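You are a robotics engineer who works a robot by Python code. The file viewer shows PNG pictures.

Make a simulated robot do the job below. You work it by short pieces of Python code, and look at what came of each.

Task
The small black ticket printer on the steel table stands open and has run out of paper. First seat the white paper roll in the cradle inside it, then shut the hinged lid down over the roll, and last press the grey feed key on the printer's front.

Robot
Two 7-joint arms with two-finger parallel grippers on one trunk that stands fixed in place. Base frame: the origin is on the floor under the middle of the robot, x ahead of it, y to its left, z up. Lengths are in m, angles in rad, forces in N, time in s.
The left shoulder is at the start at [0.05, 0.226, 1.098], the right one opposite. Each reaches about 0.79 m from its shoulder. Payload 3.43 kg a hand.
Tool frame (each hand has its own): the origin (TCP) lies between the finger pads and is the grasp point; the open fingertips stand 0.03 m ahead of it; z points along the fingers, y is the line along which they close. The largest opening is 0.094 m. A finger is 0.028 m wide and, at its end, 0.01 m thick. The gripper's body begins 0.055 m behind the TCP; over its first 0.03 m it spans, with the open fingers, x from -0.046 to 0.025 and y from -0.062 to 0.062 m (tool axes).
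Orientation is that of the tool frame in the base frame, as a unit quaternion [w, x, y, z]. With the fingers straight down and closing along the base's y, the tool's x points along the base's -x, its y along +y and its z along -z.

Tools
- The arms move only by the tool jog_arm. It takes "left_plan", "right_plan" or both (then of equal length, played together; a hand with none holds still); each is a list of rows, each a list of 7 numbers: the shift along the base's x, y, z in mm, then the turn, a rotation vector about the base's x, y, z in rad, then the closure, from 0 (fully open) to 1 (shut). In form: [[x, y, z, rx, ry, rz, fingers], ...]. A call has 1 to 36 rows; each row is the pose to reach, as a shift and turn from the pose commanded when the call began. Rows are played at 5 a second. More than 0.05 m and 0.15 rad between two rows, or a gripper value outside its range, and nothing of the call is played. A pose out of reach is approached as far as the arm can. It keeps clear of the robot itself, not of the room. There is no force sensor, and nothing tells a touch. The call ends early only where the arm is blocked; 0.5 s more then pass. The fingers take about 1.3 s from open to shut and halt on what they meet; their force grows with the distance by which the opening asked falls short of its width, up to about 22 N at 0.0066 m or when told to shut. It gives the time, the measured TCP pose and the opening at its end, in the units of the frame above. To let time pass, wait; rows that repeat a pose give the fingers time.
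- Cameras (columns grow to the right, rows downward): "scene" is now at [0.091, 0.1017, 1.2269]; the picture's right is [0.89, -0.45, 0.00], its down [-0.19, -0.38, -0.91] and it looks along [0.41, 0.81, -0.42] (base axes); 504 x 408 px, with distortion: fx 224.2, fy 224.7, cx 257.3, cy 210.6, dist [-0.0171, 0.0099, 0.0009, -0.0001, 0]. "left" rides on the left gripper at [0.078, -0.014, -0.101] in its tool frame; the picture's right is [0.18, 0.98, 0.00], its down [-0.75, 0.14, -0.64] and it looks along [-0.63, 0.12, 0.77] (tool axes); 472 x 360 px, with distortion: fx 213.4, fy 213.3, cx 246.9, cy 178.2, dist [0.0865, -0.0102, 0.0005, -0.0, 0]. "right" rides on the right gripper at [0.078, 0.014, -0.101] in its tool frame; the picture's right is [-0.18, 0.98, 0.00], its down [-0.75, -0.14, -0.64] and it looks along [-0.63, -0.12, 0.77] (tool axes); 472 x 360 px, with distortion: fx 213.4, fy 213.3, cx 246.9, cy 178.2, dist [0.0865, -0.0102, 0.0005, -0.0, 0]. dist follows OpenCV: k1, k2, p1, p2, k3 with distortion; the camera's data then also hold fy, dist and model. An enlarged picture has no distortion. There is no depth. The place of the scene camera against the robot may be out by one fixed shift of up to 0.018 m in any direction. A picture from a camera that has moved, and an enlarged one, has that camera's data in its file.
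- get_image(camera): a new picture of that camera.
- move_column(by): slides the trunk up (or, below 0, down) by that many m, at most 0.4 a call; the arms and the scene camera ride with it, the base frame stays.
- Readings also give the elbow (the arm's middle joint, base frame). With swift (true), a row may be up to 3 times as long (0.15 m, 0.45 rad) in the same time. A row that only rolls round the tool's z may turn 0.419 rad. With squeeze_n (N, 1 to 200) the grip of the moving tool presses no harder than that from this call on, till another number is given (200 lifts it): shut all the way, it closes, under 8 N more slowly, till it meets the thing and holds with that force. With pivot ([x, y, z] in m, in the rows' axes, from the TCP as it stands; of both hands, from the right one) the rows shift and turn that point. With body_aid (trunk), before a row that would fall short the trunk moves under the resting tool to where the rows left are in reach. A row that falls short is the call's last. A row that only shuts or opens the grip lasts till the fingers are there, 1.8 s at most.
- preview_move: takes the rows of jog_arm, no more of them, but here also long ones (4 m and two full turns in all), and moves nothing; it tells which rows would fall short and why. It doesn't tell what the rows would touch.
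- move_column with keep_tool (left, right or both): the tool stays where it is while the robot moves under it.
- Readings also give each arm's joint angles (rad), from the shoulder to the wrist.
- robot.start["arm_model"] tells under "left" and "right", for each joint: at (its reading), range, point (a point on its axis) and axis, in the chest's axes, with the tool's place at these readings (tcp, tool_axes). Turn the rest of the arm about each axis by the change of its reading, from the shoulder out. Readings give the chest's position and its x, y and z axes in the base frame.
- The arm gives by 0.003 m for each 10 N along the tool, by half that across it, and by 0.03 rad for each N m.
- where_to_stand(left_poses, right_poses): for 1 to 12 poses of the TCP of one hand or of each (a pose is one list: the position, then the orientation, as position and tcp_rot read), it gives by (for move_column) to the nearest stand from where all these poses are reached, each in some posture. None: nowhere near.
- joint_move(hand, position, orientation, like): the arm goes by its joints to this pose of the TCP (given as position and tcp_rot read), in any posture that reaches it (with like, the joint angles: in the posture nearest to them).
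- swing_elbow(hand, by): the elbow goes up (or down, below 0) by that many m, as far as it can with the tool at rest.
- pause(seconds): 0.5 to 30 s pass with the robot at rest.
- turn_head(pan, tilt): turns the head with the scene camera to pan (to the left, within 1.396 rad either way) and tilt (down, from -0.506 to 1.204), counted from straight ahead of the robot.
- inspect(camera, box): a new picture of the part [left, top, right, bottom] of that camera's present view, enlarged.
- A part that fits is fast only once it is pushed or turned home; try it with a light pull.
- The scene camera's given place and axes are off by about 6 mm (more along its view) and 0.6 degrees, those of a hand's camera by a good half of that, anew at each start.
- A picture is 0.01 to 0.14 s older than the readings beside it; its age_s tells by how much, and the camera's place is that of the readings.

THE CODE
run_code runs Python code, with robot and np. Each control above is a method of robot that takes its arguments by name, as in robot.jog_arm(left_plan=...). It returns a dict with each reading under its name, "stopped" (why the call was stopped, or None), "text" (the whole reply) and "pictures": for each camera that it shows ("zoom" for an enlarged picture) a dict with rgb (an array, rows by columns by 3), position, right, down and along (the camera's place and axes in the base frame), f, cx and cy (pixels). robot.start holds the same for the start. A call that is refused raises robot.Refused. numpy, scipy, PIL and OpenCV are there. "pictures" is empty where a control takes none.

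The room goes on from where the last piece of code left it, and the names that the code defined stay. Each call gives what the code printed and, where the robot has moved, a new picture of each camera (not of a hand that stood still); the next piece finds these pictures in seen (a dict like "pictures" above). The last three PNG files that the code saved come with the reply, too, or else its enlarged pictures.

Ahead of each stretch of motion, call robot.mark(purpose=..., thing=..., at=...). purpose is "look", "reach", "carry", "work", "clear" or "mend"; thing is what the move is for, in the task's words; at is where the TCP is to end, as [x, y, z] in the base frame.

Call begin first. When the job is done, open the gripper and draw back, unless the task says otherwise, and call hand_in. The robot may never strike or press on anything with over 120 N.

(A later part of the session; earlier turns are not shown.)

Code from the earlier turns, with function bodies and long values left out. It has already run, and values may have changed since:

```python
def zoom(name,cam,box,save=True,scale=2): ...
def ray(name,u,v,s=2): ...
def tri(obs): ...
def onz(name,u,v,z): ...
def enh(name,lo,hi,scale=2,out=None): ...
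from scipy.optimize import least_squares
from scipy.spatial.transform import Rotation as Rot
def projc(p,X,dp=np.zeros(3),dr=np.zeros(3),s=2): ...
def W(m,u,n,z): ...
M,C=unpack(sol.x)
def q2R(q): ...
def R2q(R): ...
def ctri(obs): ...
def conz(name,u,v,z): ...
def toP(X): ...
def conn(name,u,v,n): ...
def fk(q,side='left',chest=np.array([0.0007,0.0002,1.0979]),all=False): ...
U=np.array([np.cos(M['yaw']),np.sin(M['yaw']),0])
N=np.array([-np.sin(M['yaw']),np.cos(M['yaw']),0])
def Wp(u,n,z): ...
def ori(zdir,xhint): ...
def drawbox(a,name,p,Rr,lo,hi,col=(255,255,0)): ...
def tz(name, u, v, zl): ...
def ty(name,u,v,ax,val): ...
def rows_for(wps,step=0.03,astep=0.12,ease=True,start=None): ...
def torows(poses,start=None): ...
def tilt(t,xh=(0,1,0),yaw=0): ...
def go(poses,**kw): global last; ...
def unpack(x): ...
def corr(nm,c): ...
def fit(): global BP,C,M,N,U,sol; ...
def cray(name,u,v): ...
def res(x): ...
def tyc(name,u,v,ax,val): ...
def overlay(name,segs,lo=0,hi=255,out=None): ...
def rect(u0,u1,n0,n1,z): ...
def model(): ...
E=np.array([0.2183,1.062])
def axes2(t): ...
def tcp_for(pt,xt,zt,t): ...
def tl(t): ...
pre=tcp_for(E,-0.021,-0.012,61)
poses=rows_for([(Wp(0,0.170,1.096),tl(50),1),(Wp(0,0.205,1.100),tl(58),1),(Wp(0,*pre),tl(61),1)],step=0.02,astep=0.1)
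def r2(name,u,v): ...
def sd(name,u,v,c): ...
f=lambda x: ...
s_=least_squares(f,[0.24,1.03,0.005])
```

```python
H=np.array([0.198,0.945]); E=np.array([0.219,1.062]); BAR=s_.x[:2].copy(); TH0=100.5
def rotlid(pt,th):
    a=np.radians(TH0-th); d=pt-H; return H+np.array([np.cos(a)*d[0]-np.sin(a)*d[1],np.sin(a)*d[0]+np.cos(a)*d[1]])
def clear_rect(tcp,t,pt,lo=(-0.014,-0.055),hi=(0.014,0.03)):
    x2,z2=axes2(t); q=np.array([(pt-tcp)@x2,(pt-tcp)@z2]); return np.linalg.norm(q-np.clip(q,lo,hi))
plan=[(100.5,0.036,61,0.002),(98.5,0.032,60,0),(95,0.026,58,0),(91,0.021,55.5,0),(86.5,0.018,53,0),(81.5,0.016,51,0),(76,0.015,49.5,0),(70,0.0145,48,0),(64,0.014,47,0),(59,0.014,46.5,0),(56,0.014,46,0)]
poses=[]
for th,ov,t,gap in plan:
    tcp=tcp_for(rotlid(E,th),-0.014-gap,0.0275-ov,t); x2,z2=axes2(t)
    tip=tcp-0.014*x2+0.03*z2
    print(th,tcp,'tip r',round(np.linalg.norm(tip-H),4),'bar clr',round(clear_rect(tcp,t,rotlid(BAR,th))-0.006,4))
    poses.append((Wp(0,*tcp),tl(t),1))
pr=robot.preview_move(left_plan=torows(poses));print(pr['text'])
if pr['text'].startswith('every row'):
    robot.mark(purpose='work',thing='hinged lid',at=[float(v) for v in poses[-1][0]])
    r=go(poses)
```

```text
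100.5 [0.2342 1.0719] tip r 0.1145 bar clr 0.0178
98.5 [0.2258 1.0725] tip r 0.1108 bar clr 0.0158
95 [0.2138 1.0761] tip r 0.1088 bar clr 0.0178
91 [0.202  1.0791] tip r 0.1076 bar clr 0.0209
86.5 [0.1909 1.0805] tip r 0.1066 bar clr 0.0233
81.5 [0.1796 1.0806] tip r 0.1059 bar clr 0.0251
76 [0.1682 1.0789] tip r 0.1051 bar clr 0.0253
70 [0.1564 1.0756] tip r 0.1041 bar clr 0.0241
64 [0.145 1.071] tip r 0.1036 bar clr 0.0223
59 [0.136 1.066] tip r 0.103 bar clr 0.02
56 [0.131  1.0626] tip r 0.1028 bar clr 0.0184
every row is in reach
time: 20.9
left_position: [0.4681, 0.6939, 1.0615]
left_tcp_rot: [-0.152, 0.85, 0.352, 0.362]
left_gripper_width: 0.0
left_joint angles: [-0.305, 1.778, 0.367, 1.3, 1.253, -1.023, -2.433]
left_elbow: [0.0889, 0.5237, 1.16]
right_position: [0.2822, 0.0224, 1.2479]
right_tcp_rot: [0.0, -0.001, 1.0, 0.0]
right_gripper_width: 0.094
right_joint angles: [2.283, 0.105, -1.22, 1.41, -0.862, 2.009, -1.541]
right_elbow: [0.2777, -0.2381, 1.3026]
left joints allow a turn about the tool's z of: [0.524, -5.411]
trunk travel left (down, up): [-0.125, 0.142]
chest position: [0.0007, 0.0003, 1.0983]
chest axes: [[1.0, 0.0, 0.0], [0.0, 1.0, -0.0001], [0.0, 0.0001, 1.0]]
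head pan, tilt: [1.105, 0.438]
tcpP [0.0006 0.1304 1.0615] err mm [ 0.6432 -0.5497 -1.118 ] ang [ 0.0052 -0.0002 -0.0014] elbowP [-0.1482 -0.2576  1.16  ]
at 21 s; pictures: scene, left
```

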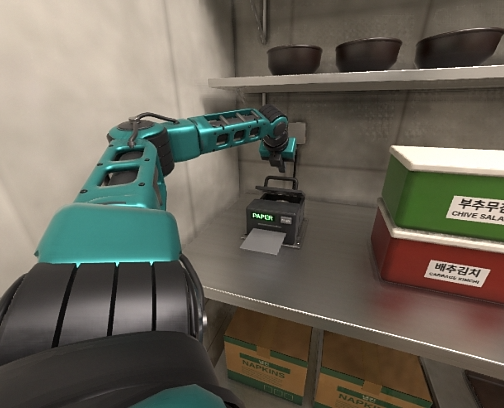

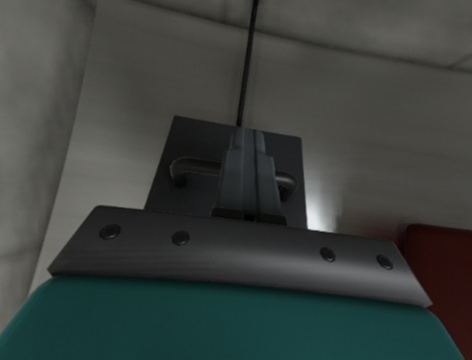

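```python
zoom('s8','scene',[235,140,335,235],save=False); enh('s8',0,190)
zoom('l8','left',[120,95,340,250],save=False); enh('l8',5,130)
```

```text
s8 4.29 times; it has an f, cx and cy of its own {'position': [0.0911, 0.1016, 1.2273], 'right': [0.8935, -0.4491, 0.0], 'down': [-0.1903, -0.3785, -0.9058], 'along': [0.4068, 0.8093, -0.4237], 'f': 962.6, 'cx': 132.5, 'cy': 303.7, 'age_s': 0.056, 'rgb': (408, 504, 3)}
l8 2.19 times; it has an f, cx and cy of its own {'position': [0.4449, 0.6904, 1.1875], 'right': [0.7871, -0.6032, 0.1295], 'down': [-0.5951, -0.7976, -0.0984], 'along': [0.1626, 0.0005, -0.9867], 'f': 468.1, 'cx': 270.7, 'cy': 190.8, 'age_s': 0.042, 'rgb': (357, 472, 3)}
at 21 s; pictures: s8_e.png, l8_e.png
```

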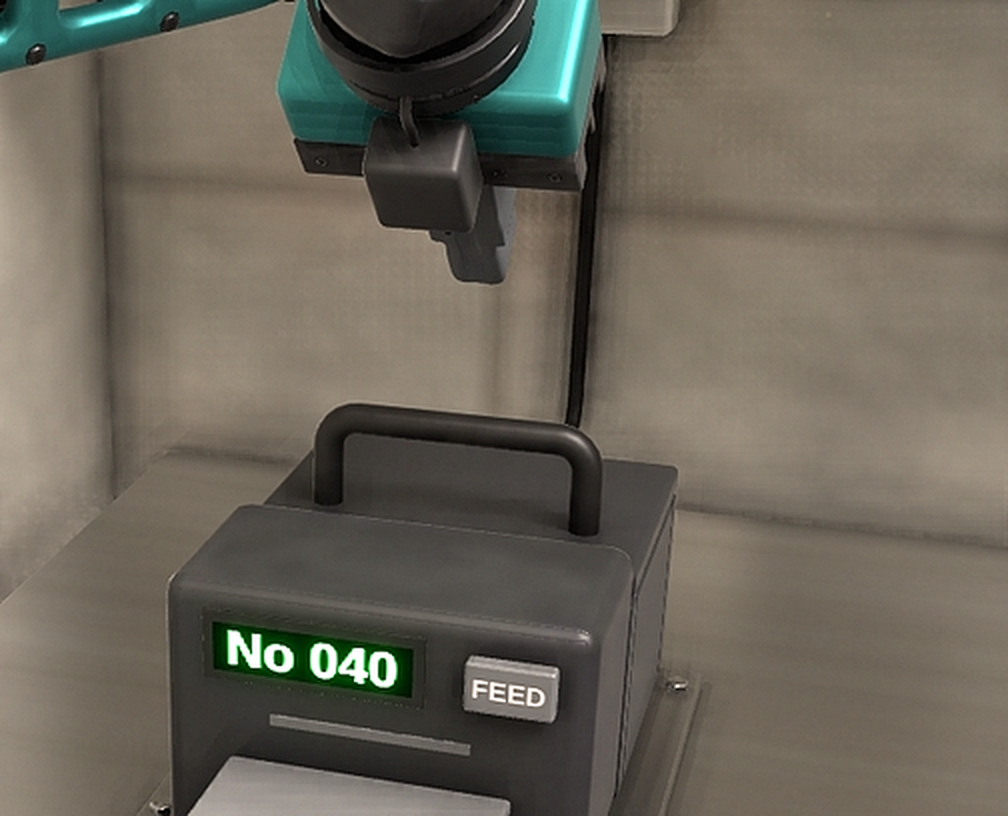

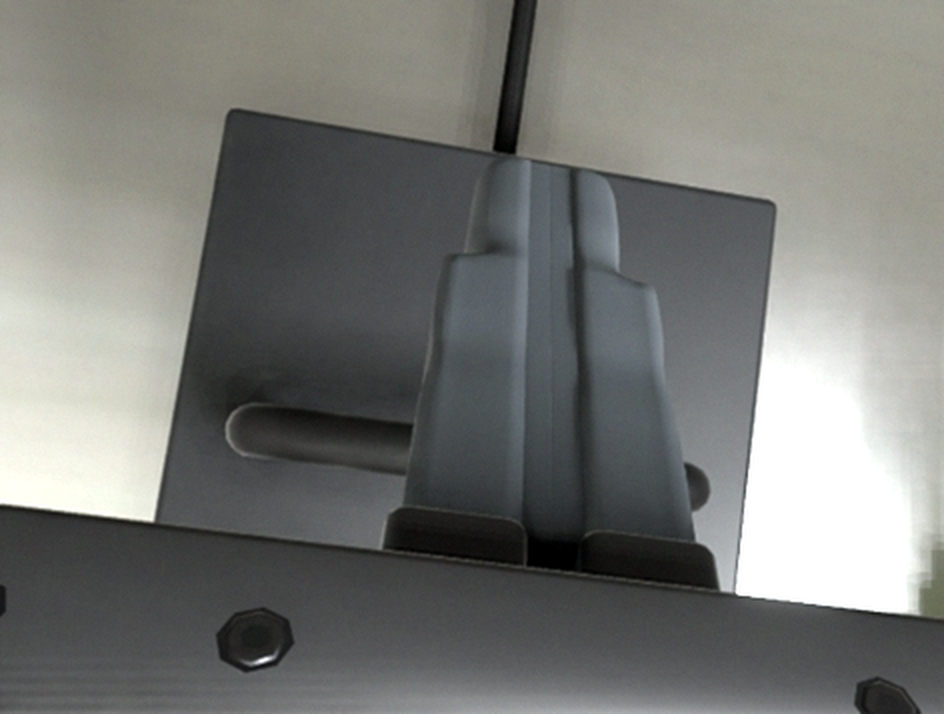

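```python
zoom('s8_seam','scene',[270,180,320,225],save=False); enh('s8_seam',10,150)
zoom('s8_key','scene',[262,200,312,245],save=False)
k=[Wp(M['ku0'],M['kn'],M['kz0']),Wp(M['ku1'],M['kn'],M['kz0']),Wp(M['ku1'],M['kn'],M['kz1']),Wp(M['ku0'],M['kn'],M['kz1']),Wp(M['ku0'],M['kn'],M['kz0'])]
overlay('s8_key',[(k,(255,255,0))],0,200)
zoom('l8_wall','left',[0,0,236,280],save=False); enh('l8_wall',20,150)
for n in (0.11,0.113,0.116): print(conn('s8',460,417,n),conn('s8',460,441,n), conn('l8',330,410,n),conn('l8',330,466,n))
print('lid rear corners',toP(conz('l8',229,108,0.943)),toP(conz('l8',777,202,0.943)),conn('s8',679,466,0.199))
```

```text
s8_seam 9.08 times; it has an f, cx and cy of its own {'position': [0.0911, 0.1016, 1.2273], 'right': [0.8935, -0.4491, 0.0], 'down': [-0.1903, -0.3785, -0.9058], 'along': [0.4068, 0.8093, -0.4237], 'f': 2035.6, 'cx': -91.1, 'cy': 277.7, 'age_s': 0.056, 'rgb': (408, 504, 3)}
s8_key 9.08 times; it has an f, cx and cy of its own {'position': [0.0911, 0.1016, 1.2273], 'right': [0.8935, -0.4491, 0.0], 'down': [-0.1903, -0.3785, -0.9058], 'along': [0.4068, 0.8093, -0.4237], 'f': 2035.6, 'cx': -18.3, 'cy': 96.5, 'age_s': 0.056, 'rgb': (408, 504, 3)}
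l8_wall 1.32 times; it has an f, cx and cy of its own {'position': [0.4449, 0.6904, 1.1875], 'right': [0.7871, -0.6032, 0.1295], 'down': [-0.5951, -0.7976, -0.0984], 'along': [0.1626, 0.0005, -0.9867], 'f': 282.6, 'cx': 303.7, 'cy': 224.8, 'age_s': 0.042, 'rgb': (357, 472, 3)}
[0.0022 0.11   0.9893] [0.0026 0.11   0.9799] [-0.0098  0.11    1.2021] [-0.0505  0.11    0.7764]
[0.0016 0.113  0.9882] [0.002  0.113  0.9788] [-0.0154  0.113   1.1483] [0.0941 0.113  2.2943]
[0.0009 0.116  0.9871] [0.0013 0.116  0.9777] [-0.021   0.116   1.0946] [0.2387 0.116  3.8121]
lid rear corners [-0.0746  0.1989  0.943 ] [0.0752 0.1993 0.943 ] [0.0745 0.199  0.9466]
at 21 s; pictures: s8_seam_e.png, s8_key_o.png, l8_wall_e.png
```

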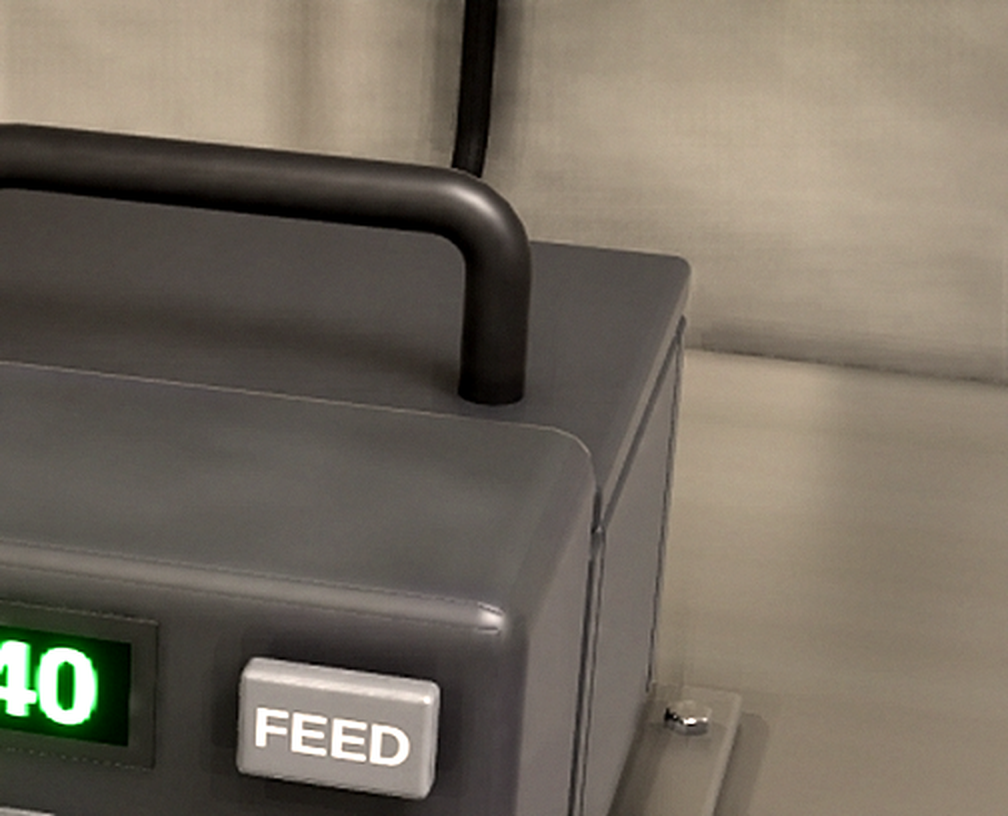

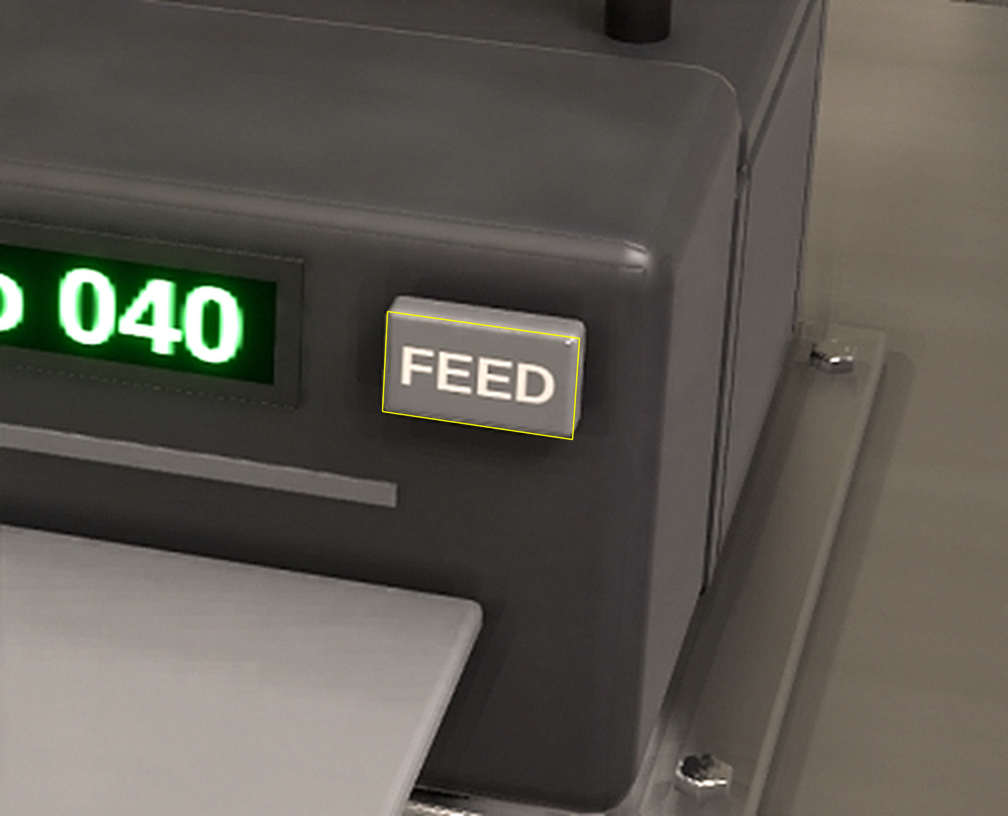

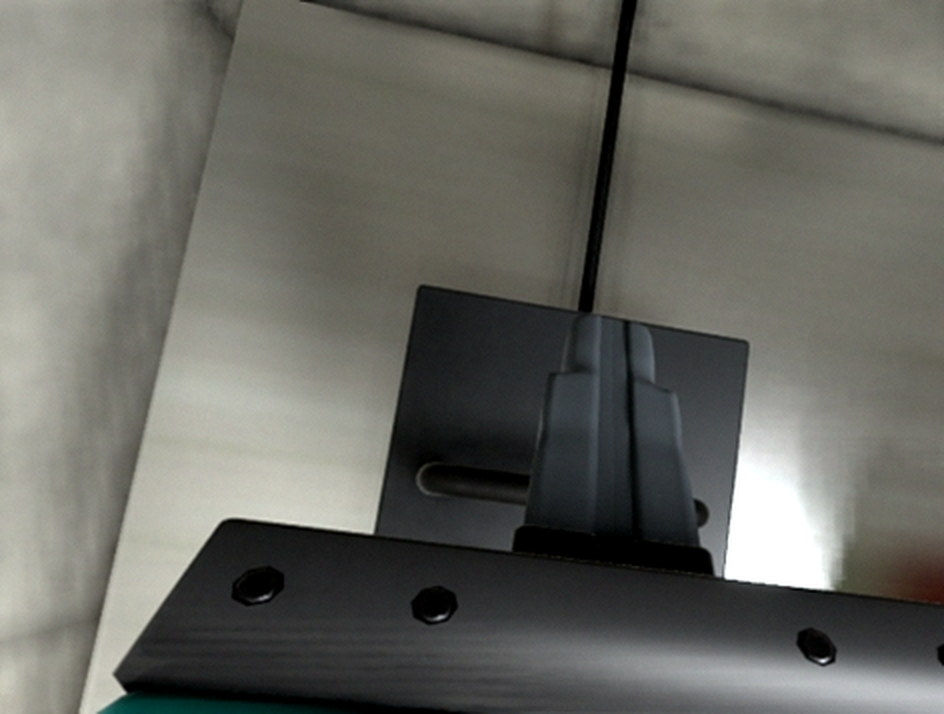

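```python
def tly(t,yaw): return Rot.from_rotvec([0,0,np.radians(yaw)]).as_matrix()@tl(t)
Rk=tly(58,22); lead=np.array([0.0125,0.003,0.0275])
ku=(M['ku0']+M['ku1'])/2; kz=(M['kz0']+M['kz1'])/2
def keypose(n,dz=0.001): return Wp(ku,n,kz+dz)-Rk@lead
ppre=keypose(-0.028); print(toP(ppre))
poses=rows_for([(Wp(0.035,0.05,1.05),tly(50,18),1),(Wp(0.058,-0.045,1.0),tly(55,22),1),(ppre,Rk,1)],step=0.03,astep=0.12)
S=np.array([0.0507,0.2258,1.098])
for p,Rr,g in poses:
    w=p-0.19*Rr[:,2]; d=np.linalg.norm(w-S); a=(d*d+0.305**2-0.295**2)/(2*d); rad=np.sqrt(0.305**2-a*a); e=(w-S)/d
    umin=toP(S+a*e)[0]-rad*np.sqrt(1-(e@U)**2)
    print(toP(p),'tips',toP(p+Rr@[-0.014,0,0.03])[1:],toP(p+Rr@[0.014,0,0.03])[1:],'box',toP(p+Rr@[-0.046,0,-0.06]),'elbow u >',round(umin,3))
print(robot.preview_move(left_plan=torows(poses+[(keypose(0.0),Rk,1)]))['text'])
```

```text
[ 0.0562 -0.0569  0.9437]
[0.0057 0.1195 1.0623] tips [0.1317 1.0315] [0.1509 1.0518] box [0.009  0.0444 1.0701] elbow u > -0.152
[0.0158 0.0981 1.06  ] tips [0.1107 1.0294] [0.1294 1.0501] box [0.0253 0.0233 1.0665] elbow u > -0.156
[0.0264 0.0732 1.0554] tips [0.0862 1.0251] [0.1042 1.0462] box [ 0.043  -0.0004  1.0602] elbow u > -0.158
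[0.0354 0.0488 1.0497] tips [0.0621 1.0197] [0.0792 1.0412] box [ 0.0588 -0.023   1.0529] elbow u > -0.157
[0.0438 0.0217 1.0418] tips [0.0356 1.0121] [0.0522 1.0339] box [ 0.0685 -0.0497  1.0434] elbow u > -0.162
[ 0.0513 -0.0067  1.0303] tips [0.0077 1.001 ] [0.0237 1.0232] box [ 0.0773 -0.0777  1.0303] elbow u > -0.166
[ 0.0565 -0.0309  1.0159] tips [-0.0161  0.9869] [-0.0006  1.0095] box [ 0.0837 -0.1015  1.0142] elbow u > -0.168
[ 0.058  -0.0454  0.9991] tips [-0.03    0.9705] [-0.0152  0.9934] box [ 0.0863 -0.1154  0.9958] elbow u > -0.168
[ 0.0573 -0.0528  0.9756] tips [-0.0368  0.9473] [-0.0224  0.9707] box [ 0.0855 -0.1227  0.9703] elbow u > -0.17
[ 0.0566 -0.0561  0.9548] tips [-0.0396  0.9268] [-0.0257  0.9504] box [ 0.0849 -0.1259  0.9482] elbow u > -0.17
[ 0.0562 -0.0569  0.9437] tips [-0.0402  0.916 ] [-0.0264  0.9397] box [ 0.0844 -0.1267  0.9365] elbow u > -0.17
every row is in reach
at 21 s; pictures: scene
```

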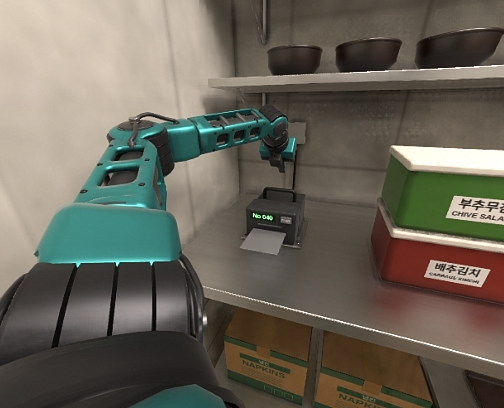

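```python
robot.mark(purpose='reach',thing='grey feed key',at=[float(v) for v in ppre])
r=go(poses)
zoom('l9','left',[150,30,340,180],save=False)
pm=np.array(last['left_position']);Rm=q2R(last['left_tcp_rot'])
ld=pm+Rm@lead; print('lead',toP(ld))
overlay('l9',[(k,(255,255,0)),([ld,ld+N*(M['kn']-toP(ld)[1])],(255,0,0))],0,200)
zoom('s9','scene',[245,185,335,260],save=False)
overlay('s9',[(k,(255,255,0)),([ld,ld+N*(M['kn']-toP(ld)[1])],(255,0,0))],0,200)
```

```text
time: 23.8
left_position: [0.3753, 0.5207, 0.9428]
left_tcp_rot: [-0.269, 0.728, 0.484, 0.404]
left_gripper_width: 0.0
left_joint angles: [-0.208, 1.485, 0.065, 2.203, 0.428, -1.728, -1.393]
left_elbow: [0.0659, 0.5288, 1.0678]
right_position: [0.2823, 0.0222, 1.2482]
right_tcp_rot: [0.0, -0.001, 1.0, 0.0]
right_gripper_width: 0.094
right_joint angles: [2.29, 0.101, -1.216, 1.395, -0.86, 2.018, -1.546]
right_elbow: [0.2723, -0.2394, 1.2973]
left joints allow a turn about the tool's z of: [2.443, -5.76]
trunk travel left (down, up): [-0.125, 0.142]
chest position: [0.0003, -0.0002, 1.0939]
chest axes: [[1.0, 0.0, 0.0001], [0.0, 1.0, 0.0], [-0.0001, 0.0, 1.0]]
head pan, tilt: [1.105, 0.438]
tcpP [ 0.057  -0.0578  0.9428] err mm [ 0.7411 -0.9212 -0.9336] ang [0.0015 0.     0.0017] elbowP [-0.1681 -0.2702  1.0678]
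l9 2.46 times; it has an f, cx and cy of its own {'position': [0.3458, 0.4857, 1.0617], 'right': [0.944, -0.291, 0.1557], 'down': [-0.2359, -0.9248, -0.2987], 'along': [0.2309, 0.2452, -0.9415], 'f': 525.8, 'cx': 240.3, 'cy': 352.7, 'age_s': 0.033, 'rgb': (357, 472, 3)}
lead [ 0.0485 -0.0289  0.9389]
s9 5.45 times; it has an f, cx and cy of its own {'position': [0.091, 0.1016, 1.2237], 'right': [0.8935, -0.4491, 0.0001], 'down': [-0.1903, -0.3786, -0.9058], 'along': [0.4068, 0.8093, -0.4237], 'f': 1220.9, 'cx': 73.3, 'cy': 139.3, 'age_s': 0.047, 'rgb': (408, 504, 3)}
at 24 s; pictures: scene, left, l9_o.png, s9_o.png
```

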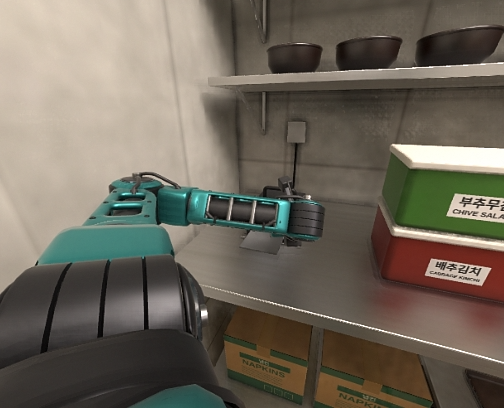

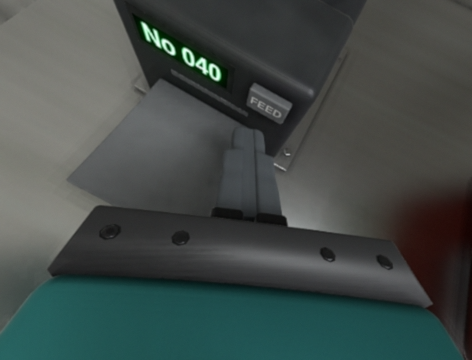

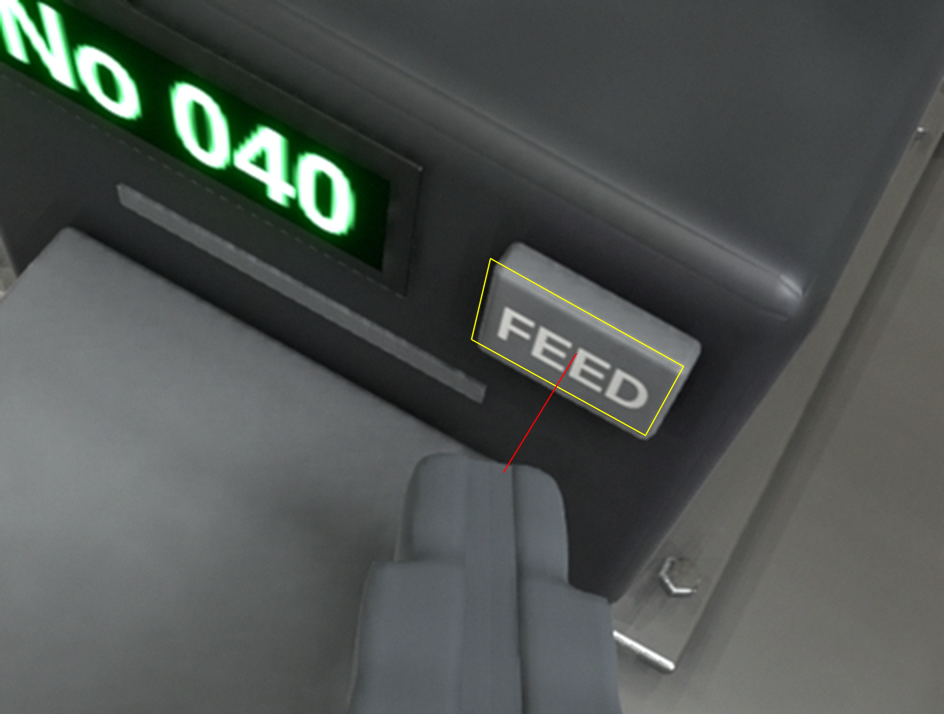

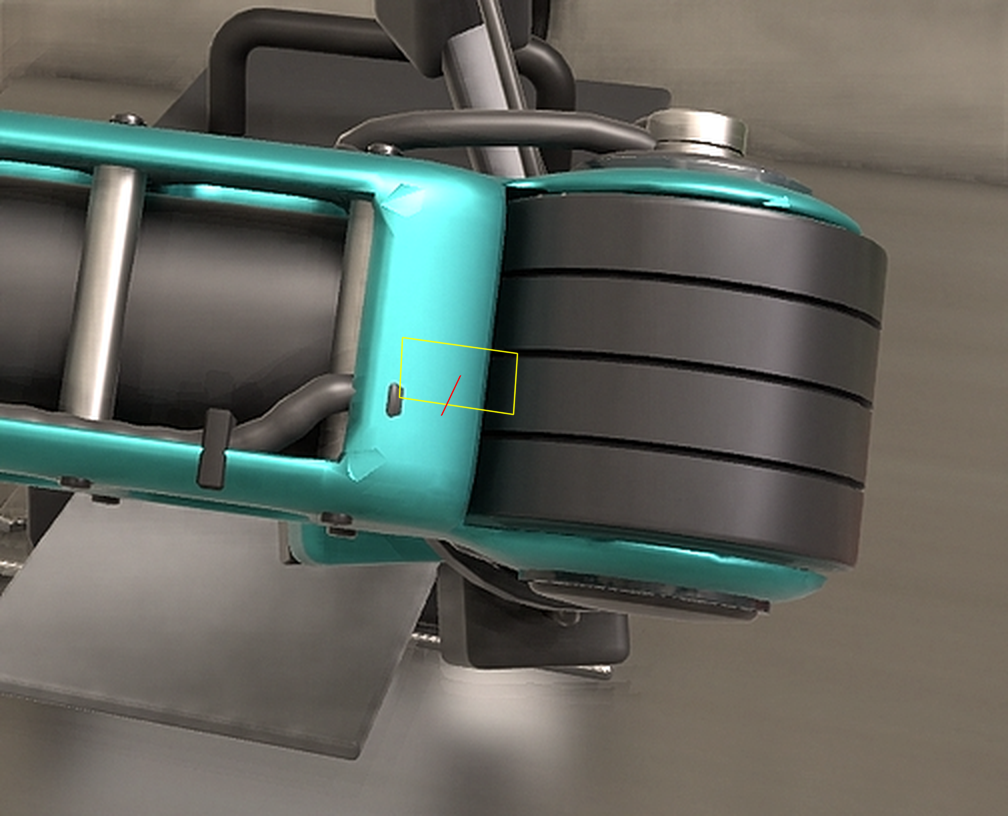

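```python
ns=[-0.019,-0.011,-0.006,-0.002,0.0008,0.0008,0.0008,-0.006,-0.018,-0.028]
poses=[(keypose(n),Rk,1) for n in ns]
robot.mark(purpose='work',thing='grey feed key',at=[float(v) for v in keypose(0.0008)])
r=go(poses)
```

```text
time: 26.3
left_position: [0.3752, 0.5207, 0.9423]
left_tcp_rot: [-0.267, 0.73, 0.483, 0.404]
left_gripper_width: 0.0
left_joint angles: [-0.201, 1.484, 0.04, 2.201, 0.419, -1.721, -1.382]
left_elbow: [0.0627, 0.526, 1.0675]
right_position: [0.2825, 0.0224, 1.2476]
right_tcp_rot: [0.0, -0.001, 1.0, 0.0]
right_gripper_width: 0.094
right_joint angles: [2.281, 0.106, -1.22, 1.414, -0.862, 2.007, -1.539]
right_elbow: [0.2746, -0.2364, 1.304]
left joints allow a turn about the tool's z of: [2.443, -5.76]
trunk travel left (down, up): [-0.125, 0.142]
chest position: [-0.0004, 0.0002, 1.0987]
chest axes: [[1.0, 0.0, -0.0001], [0.0, 1.0, 0.0], [0.0001, 0.0, 1.0]]
head pan, tilt: [1.105, 0.438]
tcpP [ 0.0569 -0.0579  0.9423] err mm [ 0.6702 -0.9917 -1.4336] ang [-0.0017  0.0002 -0.0033] elbowP [-0.1684 -0.2745  1.0675]
at 26 s; pictures: scene
```

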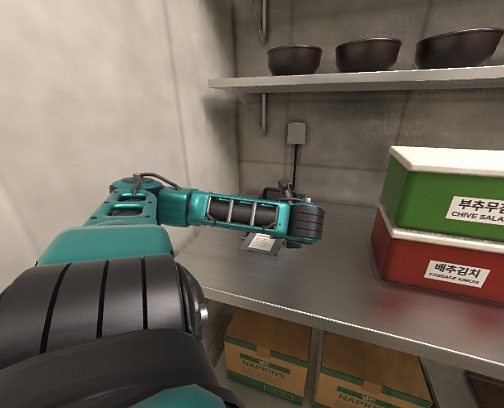

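```python
zoom('l10','left',[50,0,350,215])
pend=Wp(0.125,-0.10,1.11); Rend=tly(35,22)
poses=rows_for([(Wp(0.075,-0.08,0.99),tly(52,22),0.8),(pend,Rend,0)],step=0.03,astep=0.1)
for p,Rr,g in poses:
    w=p-0.19*Rr[:,2]; d=np.linalg.norm(w-S); a=(d*d+0.305**2-0.295**2)/(2*d); rad=np.sqrt(0.305**2-a*a); e=(w-S)/d
    print(toP(p),'wrist',toP(w),round(g,2),'elbow u >',round(toP(S+a*e)[0]-rad*np.sqrt(1-(e@U)**2),3))
print(robot.preview_move(left_plan=torows(poses))['text'])
```

```text
l10 1.65 times; it has an f, cx and cy of its own {'position': [0.3449, 0.486, 1.0614], 'right': [0.944, -0.2905, 0.1563], 'down': [-0.2353, -0.9252, -0.2978], 'along': [0.2311, 0.2444, -0.9417], 'f': 351.7, 'cx': 305.6, 'cy': 286.0, 'age_s': 0.04, 'rgb': (357, 472, 3)}
[ 0.0601 -0.0624  0.9531] wrist [ 0.1196 -0.2098  1.0573] 0.96 elbow u > -0.169
[ 0.0676 -0.0719  0.9711] wrist [ 0.1255 -0.2152  1.0817] 0.88 elbow u > -0.165
[ 0.0761 -0.0811  0.9929] wrist [ 0.1318 -0.2191  1.111 ] 0.78 elbow u > -0.16
[ 0.0847 -0.0883  1.0152] wrist [ 0.1379 -0.2198  1.1417] 0.63 elbow u > -0.154
[ 0.0941 -0.0939  1.0379] wrist [ 0.1444 -0.2185  1.1723] 0.47 elbow u > -0.147
[ 0.1039 -0.0978  1.0611] wrist [ 0.1513 -0.215   1.2029] 0.32 elbow u > -0.14
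[ 0.1141 -0.0999  1.0847] wrist [ 0.1584 -0.2094  1.2335] 0.16 elbow u > -0.13
[ 0.1214 -0.1002  1.1015] wrist [ 0.1634 -0.2041  1.2549] 0.05 elbow u > -0.123
[ 0.125 -0.1    1.11 ] wrist [ 0.1658 -0.201   1.2656] 0.0 elbow u > -0.119
every row is in reach
at 26 s; pictures: scene, l10.png
```

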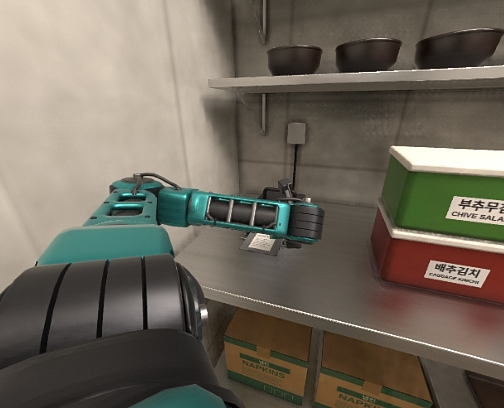

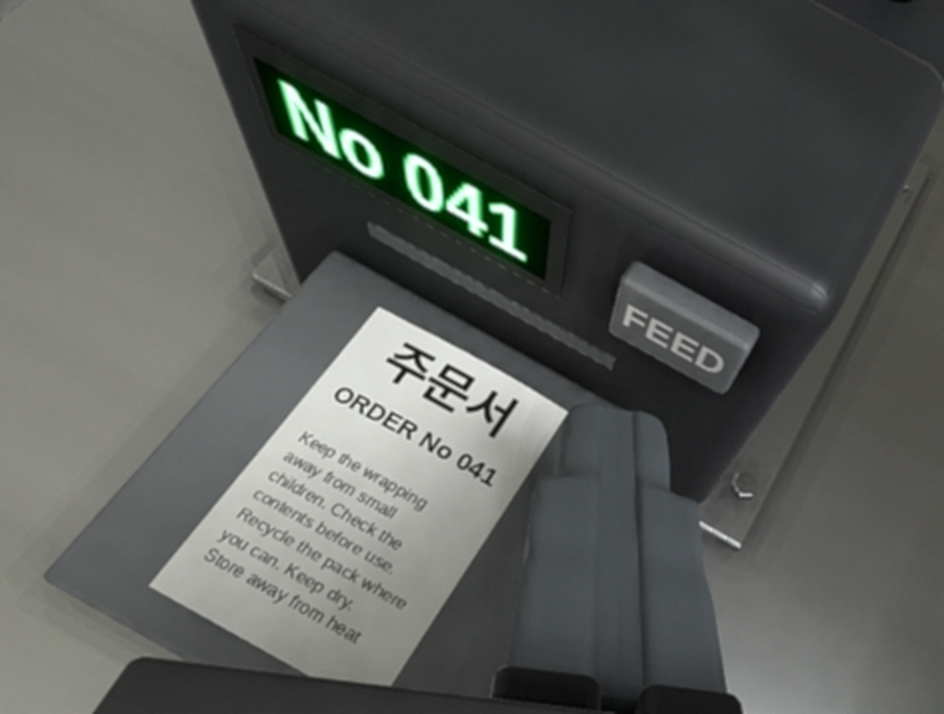

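```python
robot.mark(purpose='clear',thing='grey feed key',at=[float(v) for v in pend])
r=go(poses)
zoom('s11','scene',[225,165,335,265])
```

```text
time: 29.3
left_position: [0.3939, 0.4402, 1.1086]
left_tcp_rot: [-0.165, 0.795, 0.526, 0.252]
left_gripper_width: 0.0939
left_joint angles: [2.323, 1.278, -1.854, 1.974, 1.299, -2.012, -1.492]
left_elbow: [0.1318, 0.5114, 1.1678]
right_position: [0.2823, 0.0223, 1.248]
right_tcp_rot: [0.0, -0.001, 1.0, 0.0]
right_gripper_width: 0.094
right_joint angles: [2.283, 0.105, -1.218, 1.408, -0.862, 2.011, -1.541]
right_elbow: [0.2728, -0.2377, 1.3028]
left joints allow a turn about the tool's z of: [1.396, -4.363]
trunk travel left (down, up): [-0.125, 0.142]
chest position: [-0.0005, 0.0004, 1.098]
chest axes: [[1.0, 0.0, 0.0], [0.0, 1.0, -0.0001], [0.0, 0.0001, 1.0]]
head pan, tilt: [1.105, 0.438]
tcpP [ 0.1269 -0.1018  1.1086] err mm [ 1.9302 -1.7725 -1.4   ] ang [ 0.0001 -0.003  -0.004 ] elbowP [-0.1091 -0.2361  1.1678]
s11 4.08 times; it has an f, cx and cy of its own {'position': [0.0911, 0.1017, 1.2268], 'right': [0.8935, -0.4491, 0.0], 'down': [-0.1903, -0.3786, -0.9058], 'along': [0.4068, 0.8093, -0.4238], 'f': 915.4, 'cx': 158.9, 'cy': 186.3, 'age_s': 0.049, 'rgb': (408, 504, 3)}
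at 29 s; pictures: scene, left, s11.png
```

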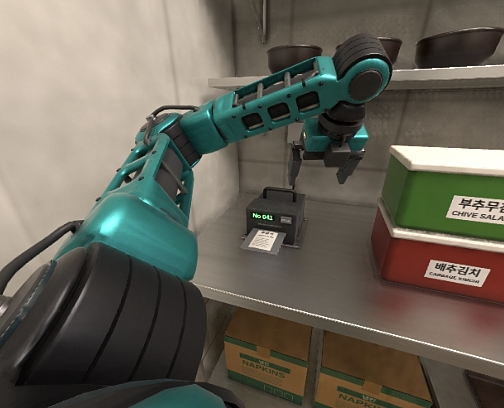

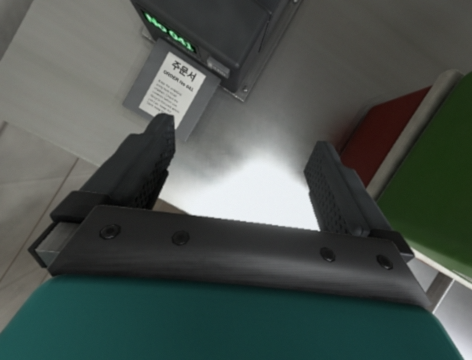

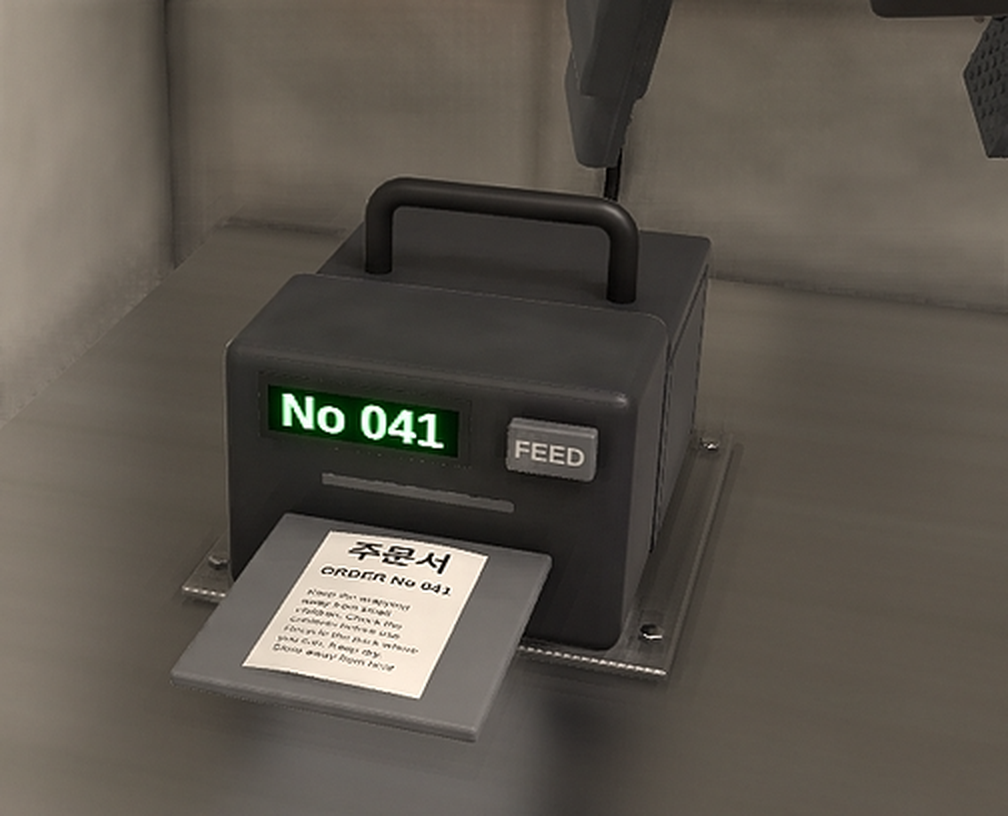

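Request:
hand_in()

```text
Handed in.
```

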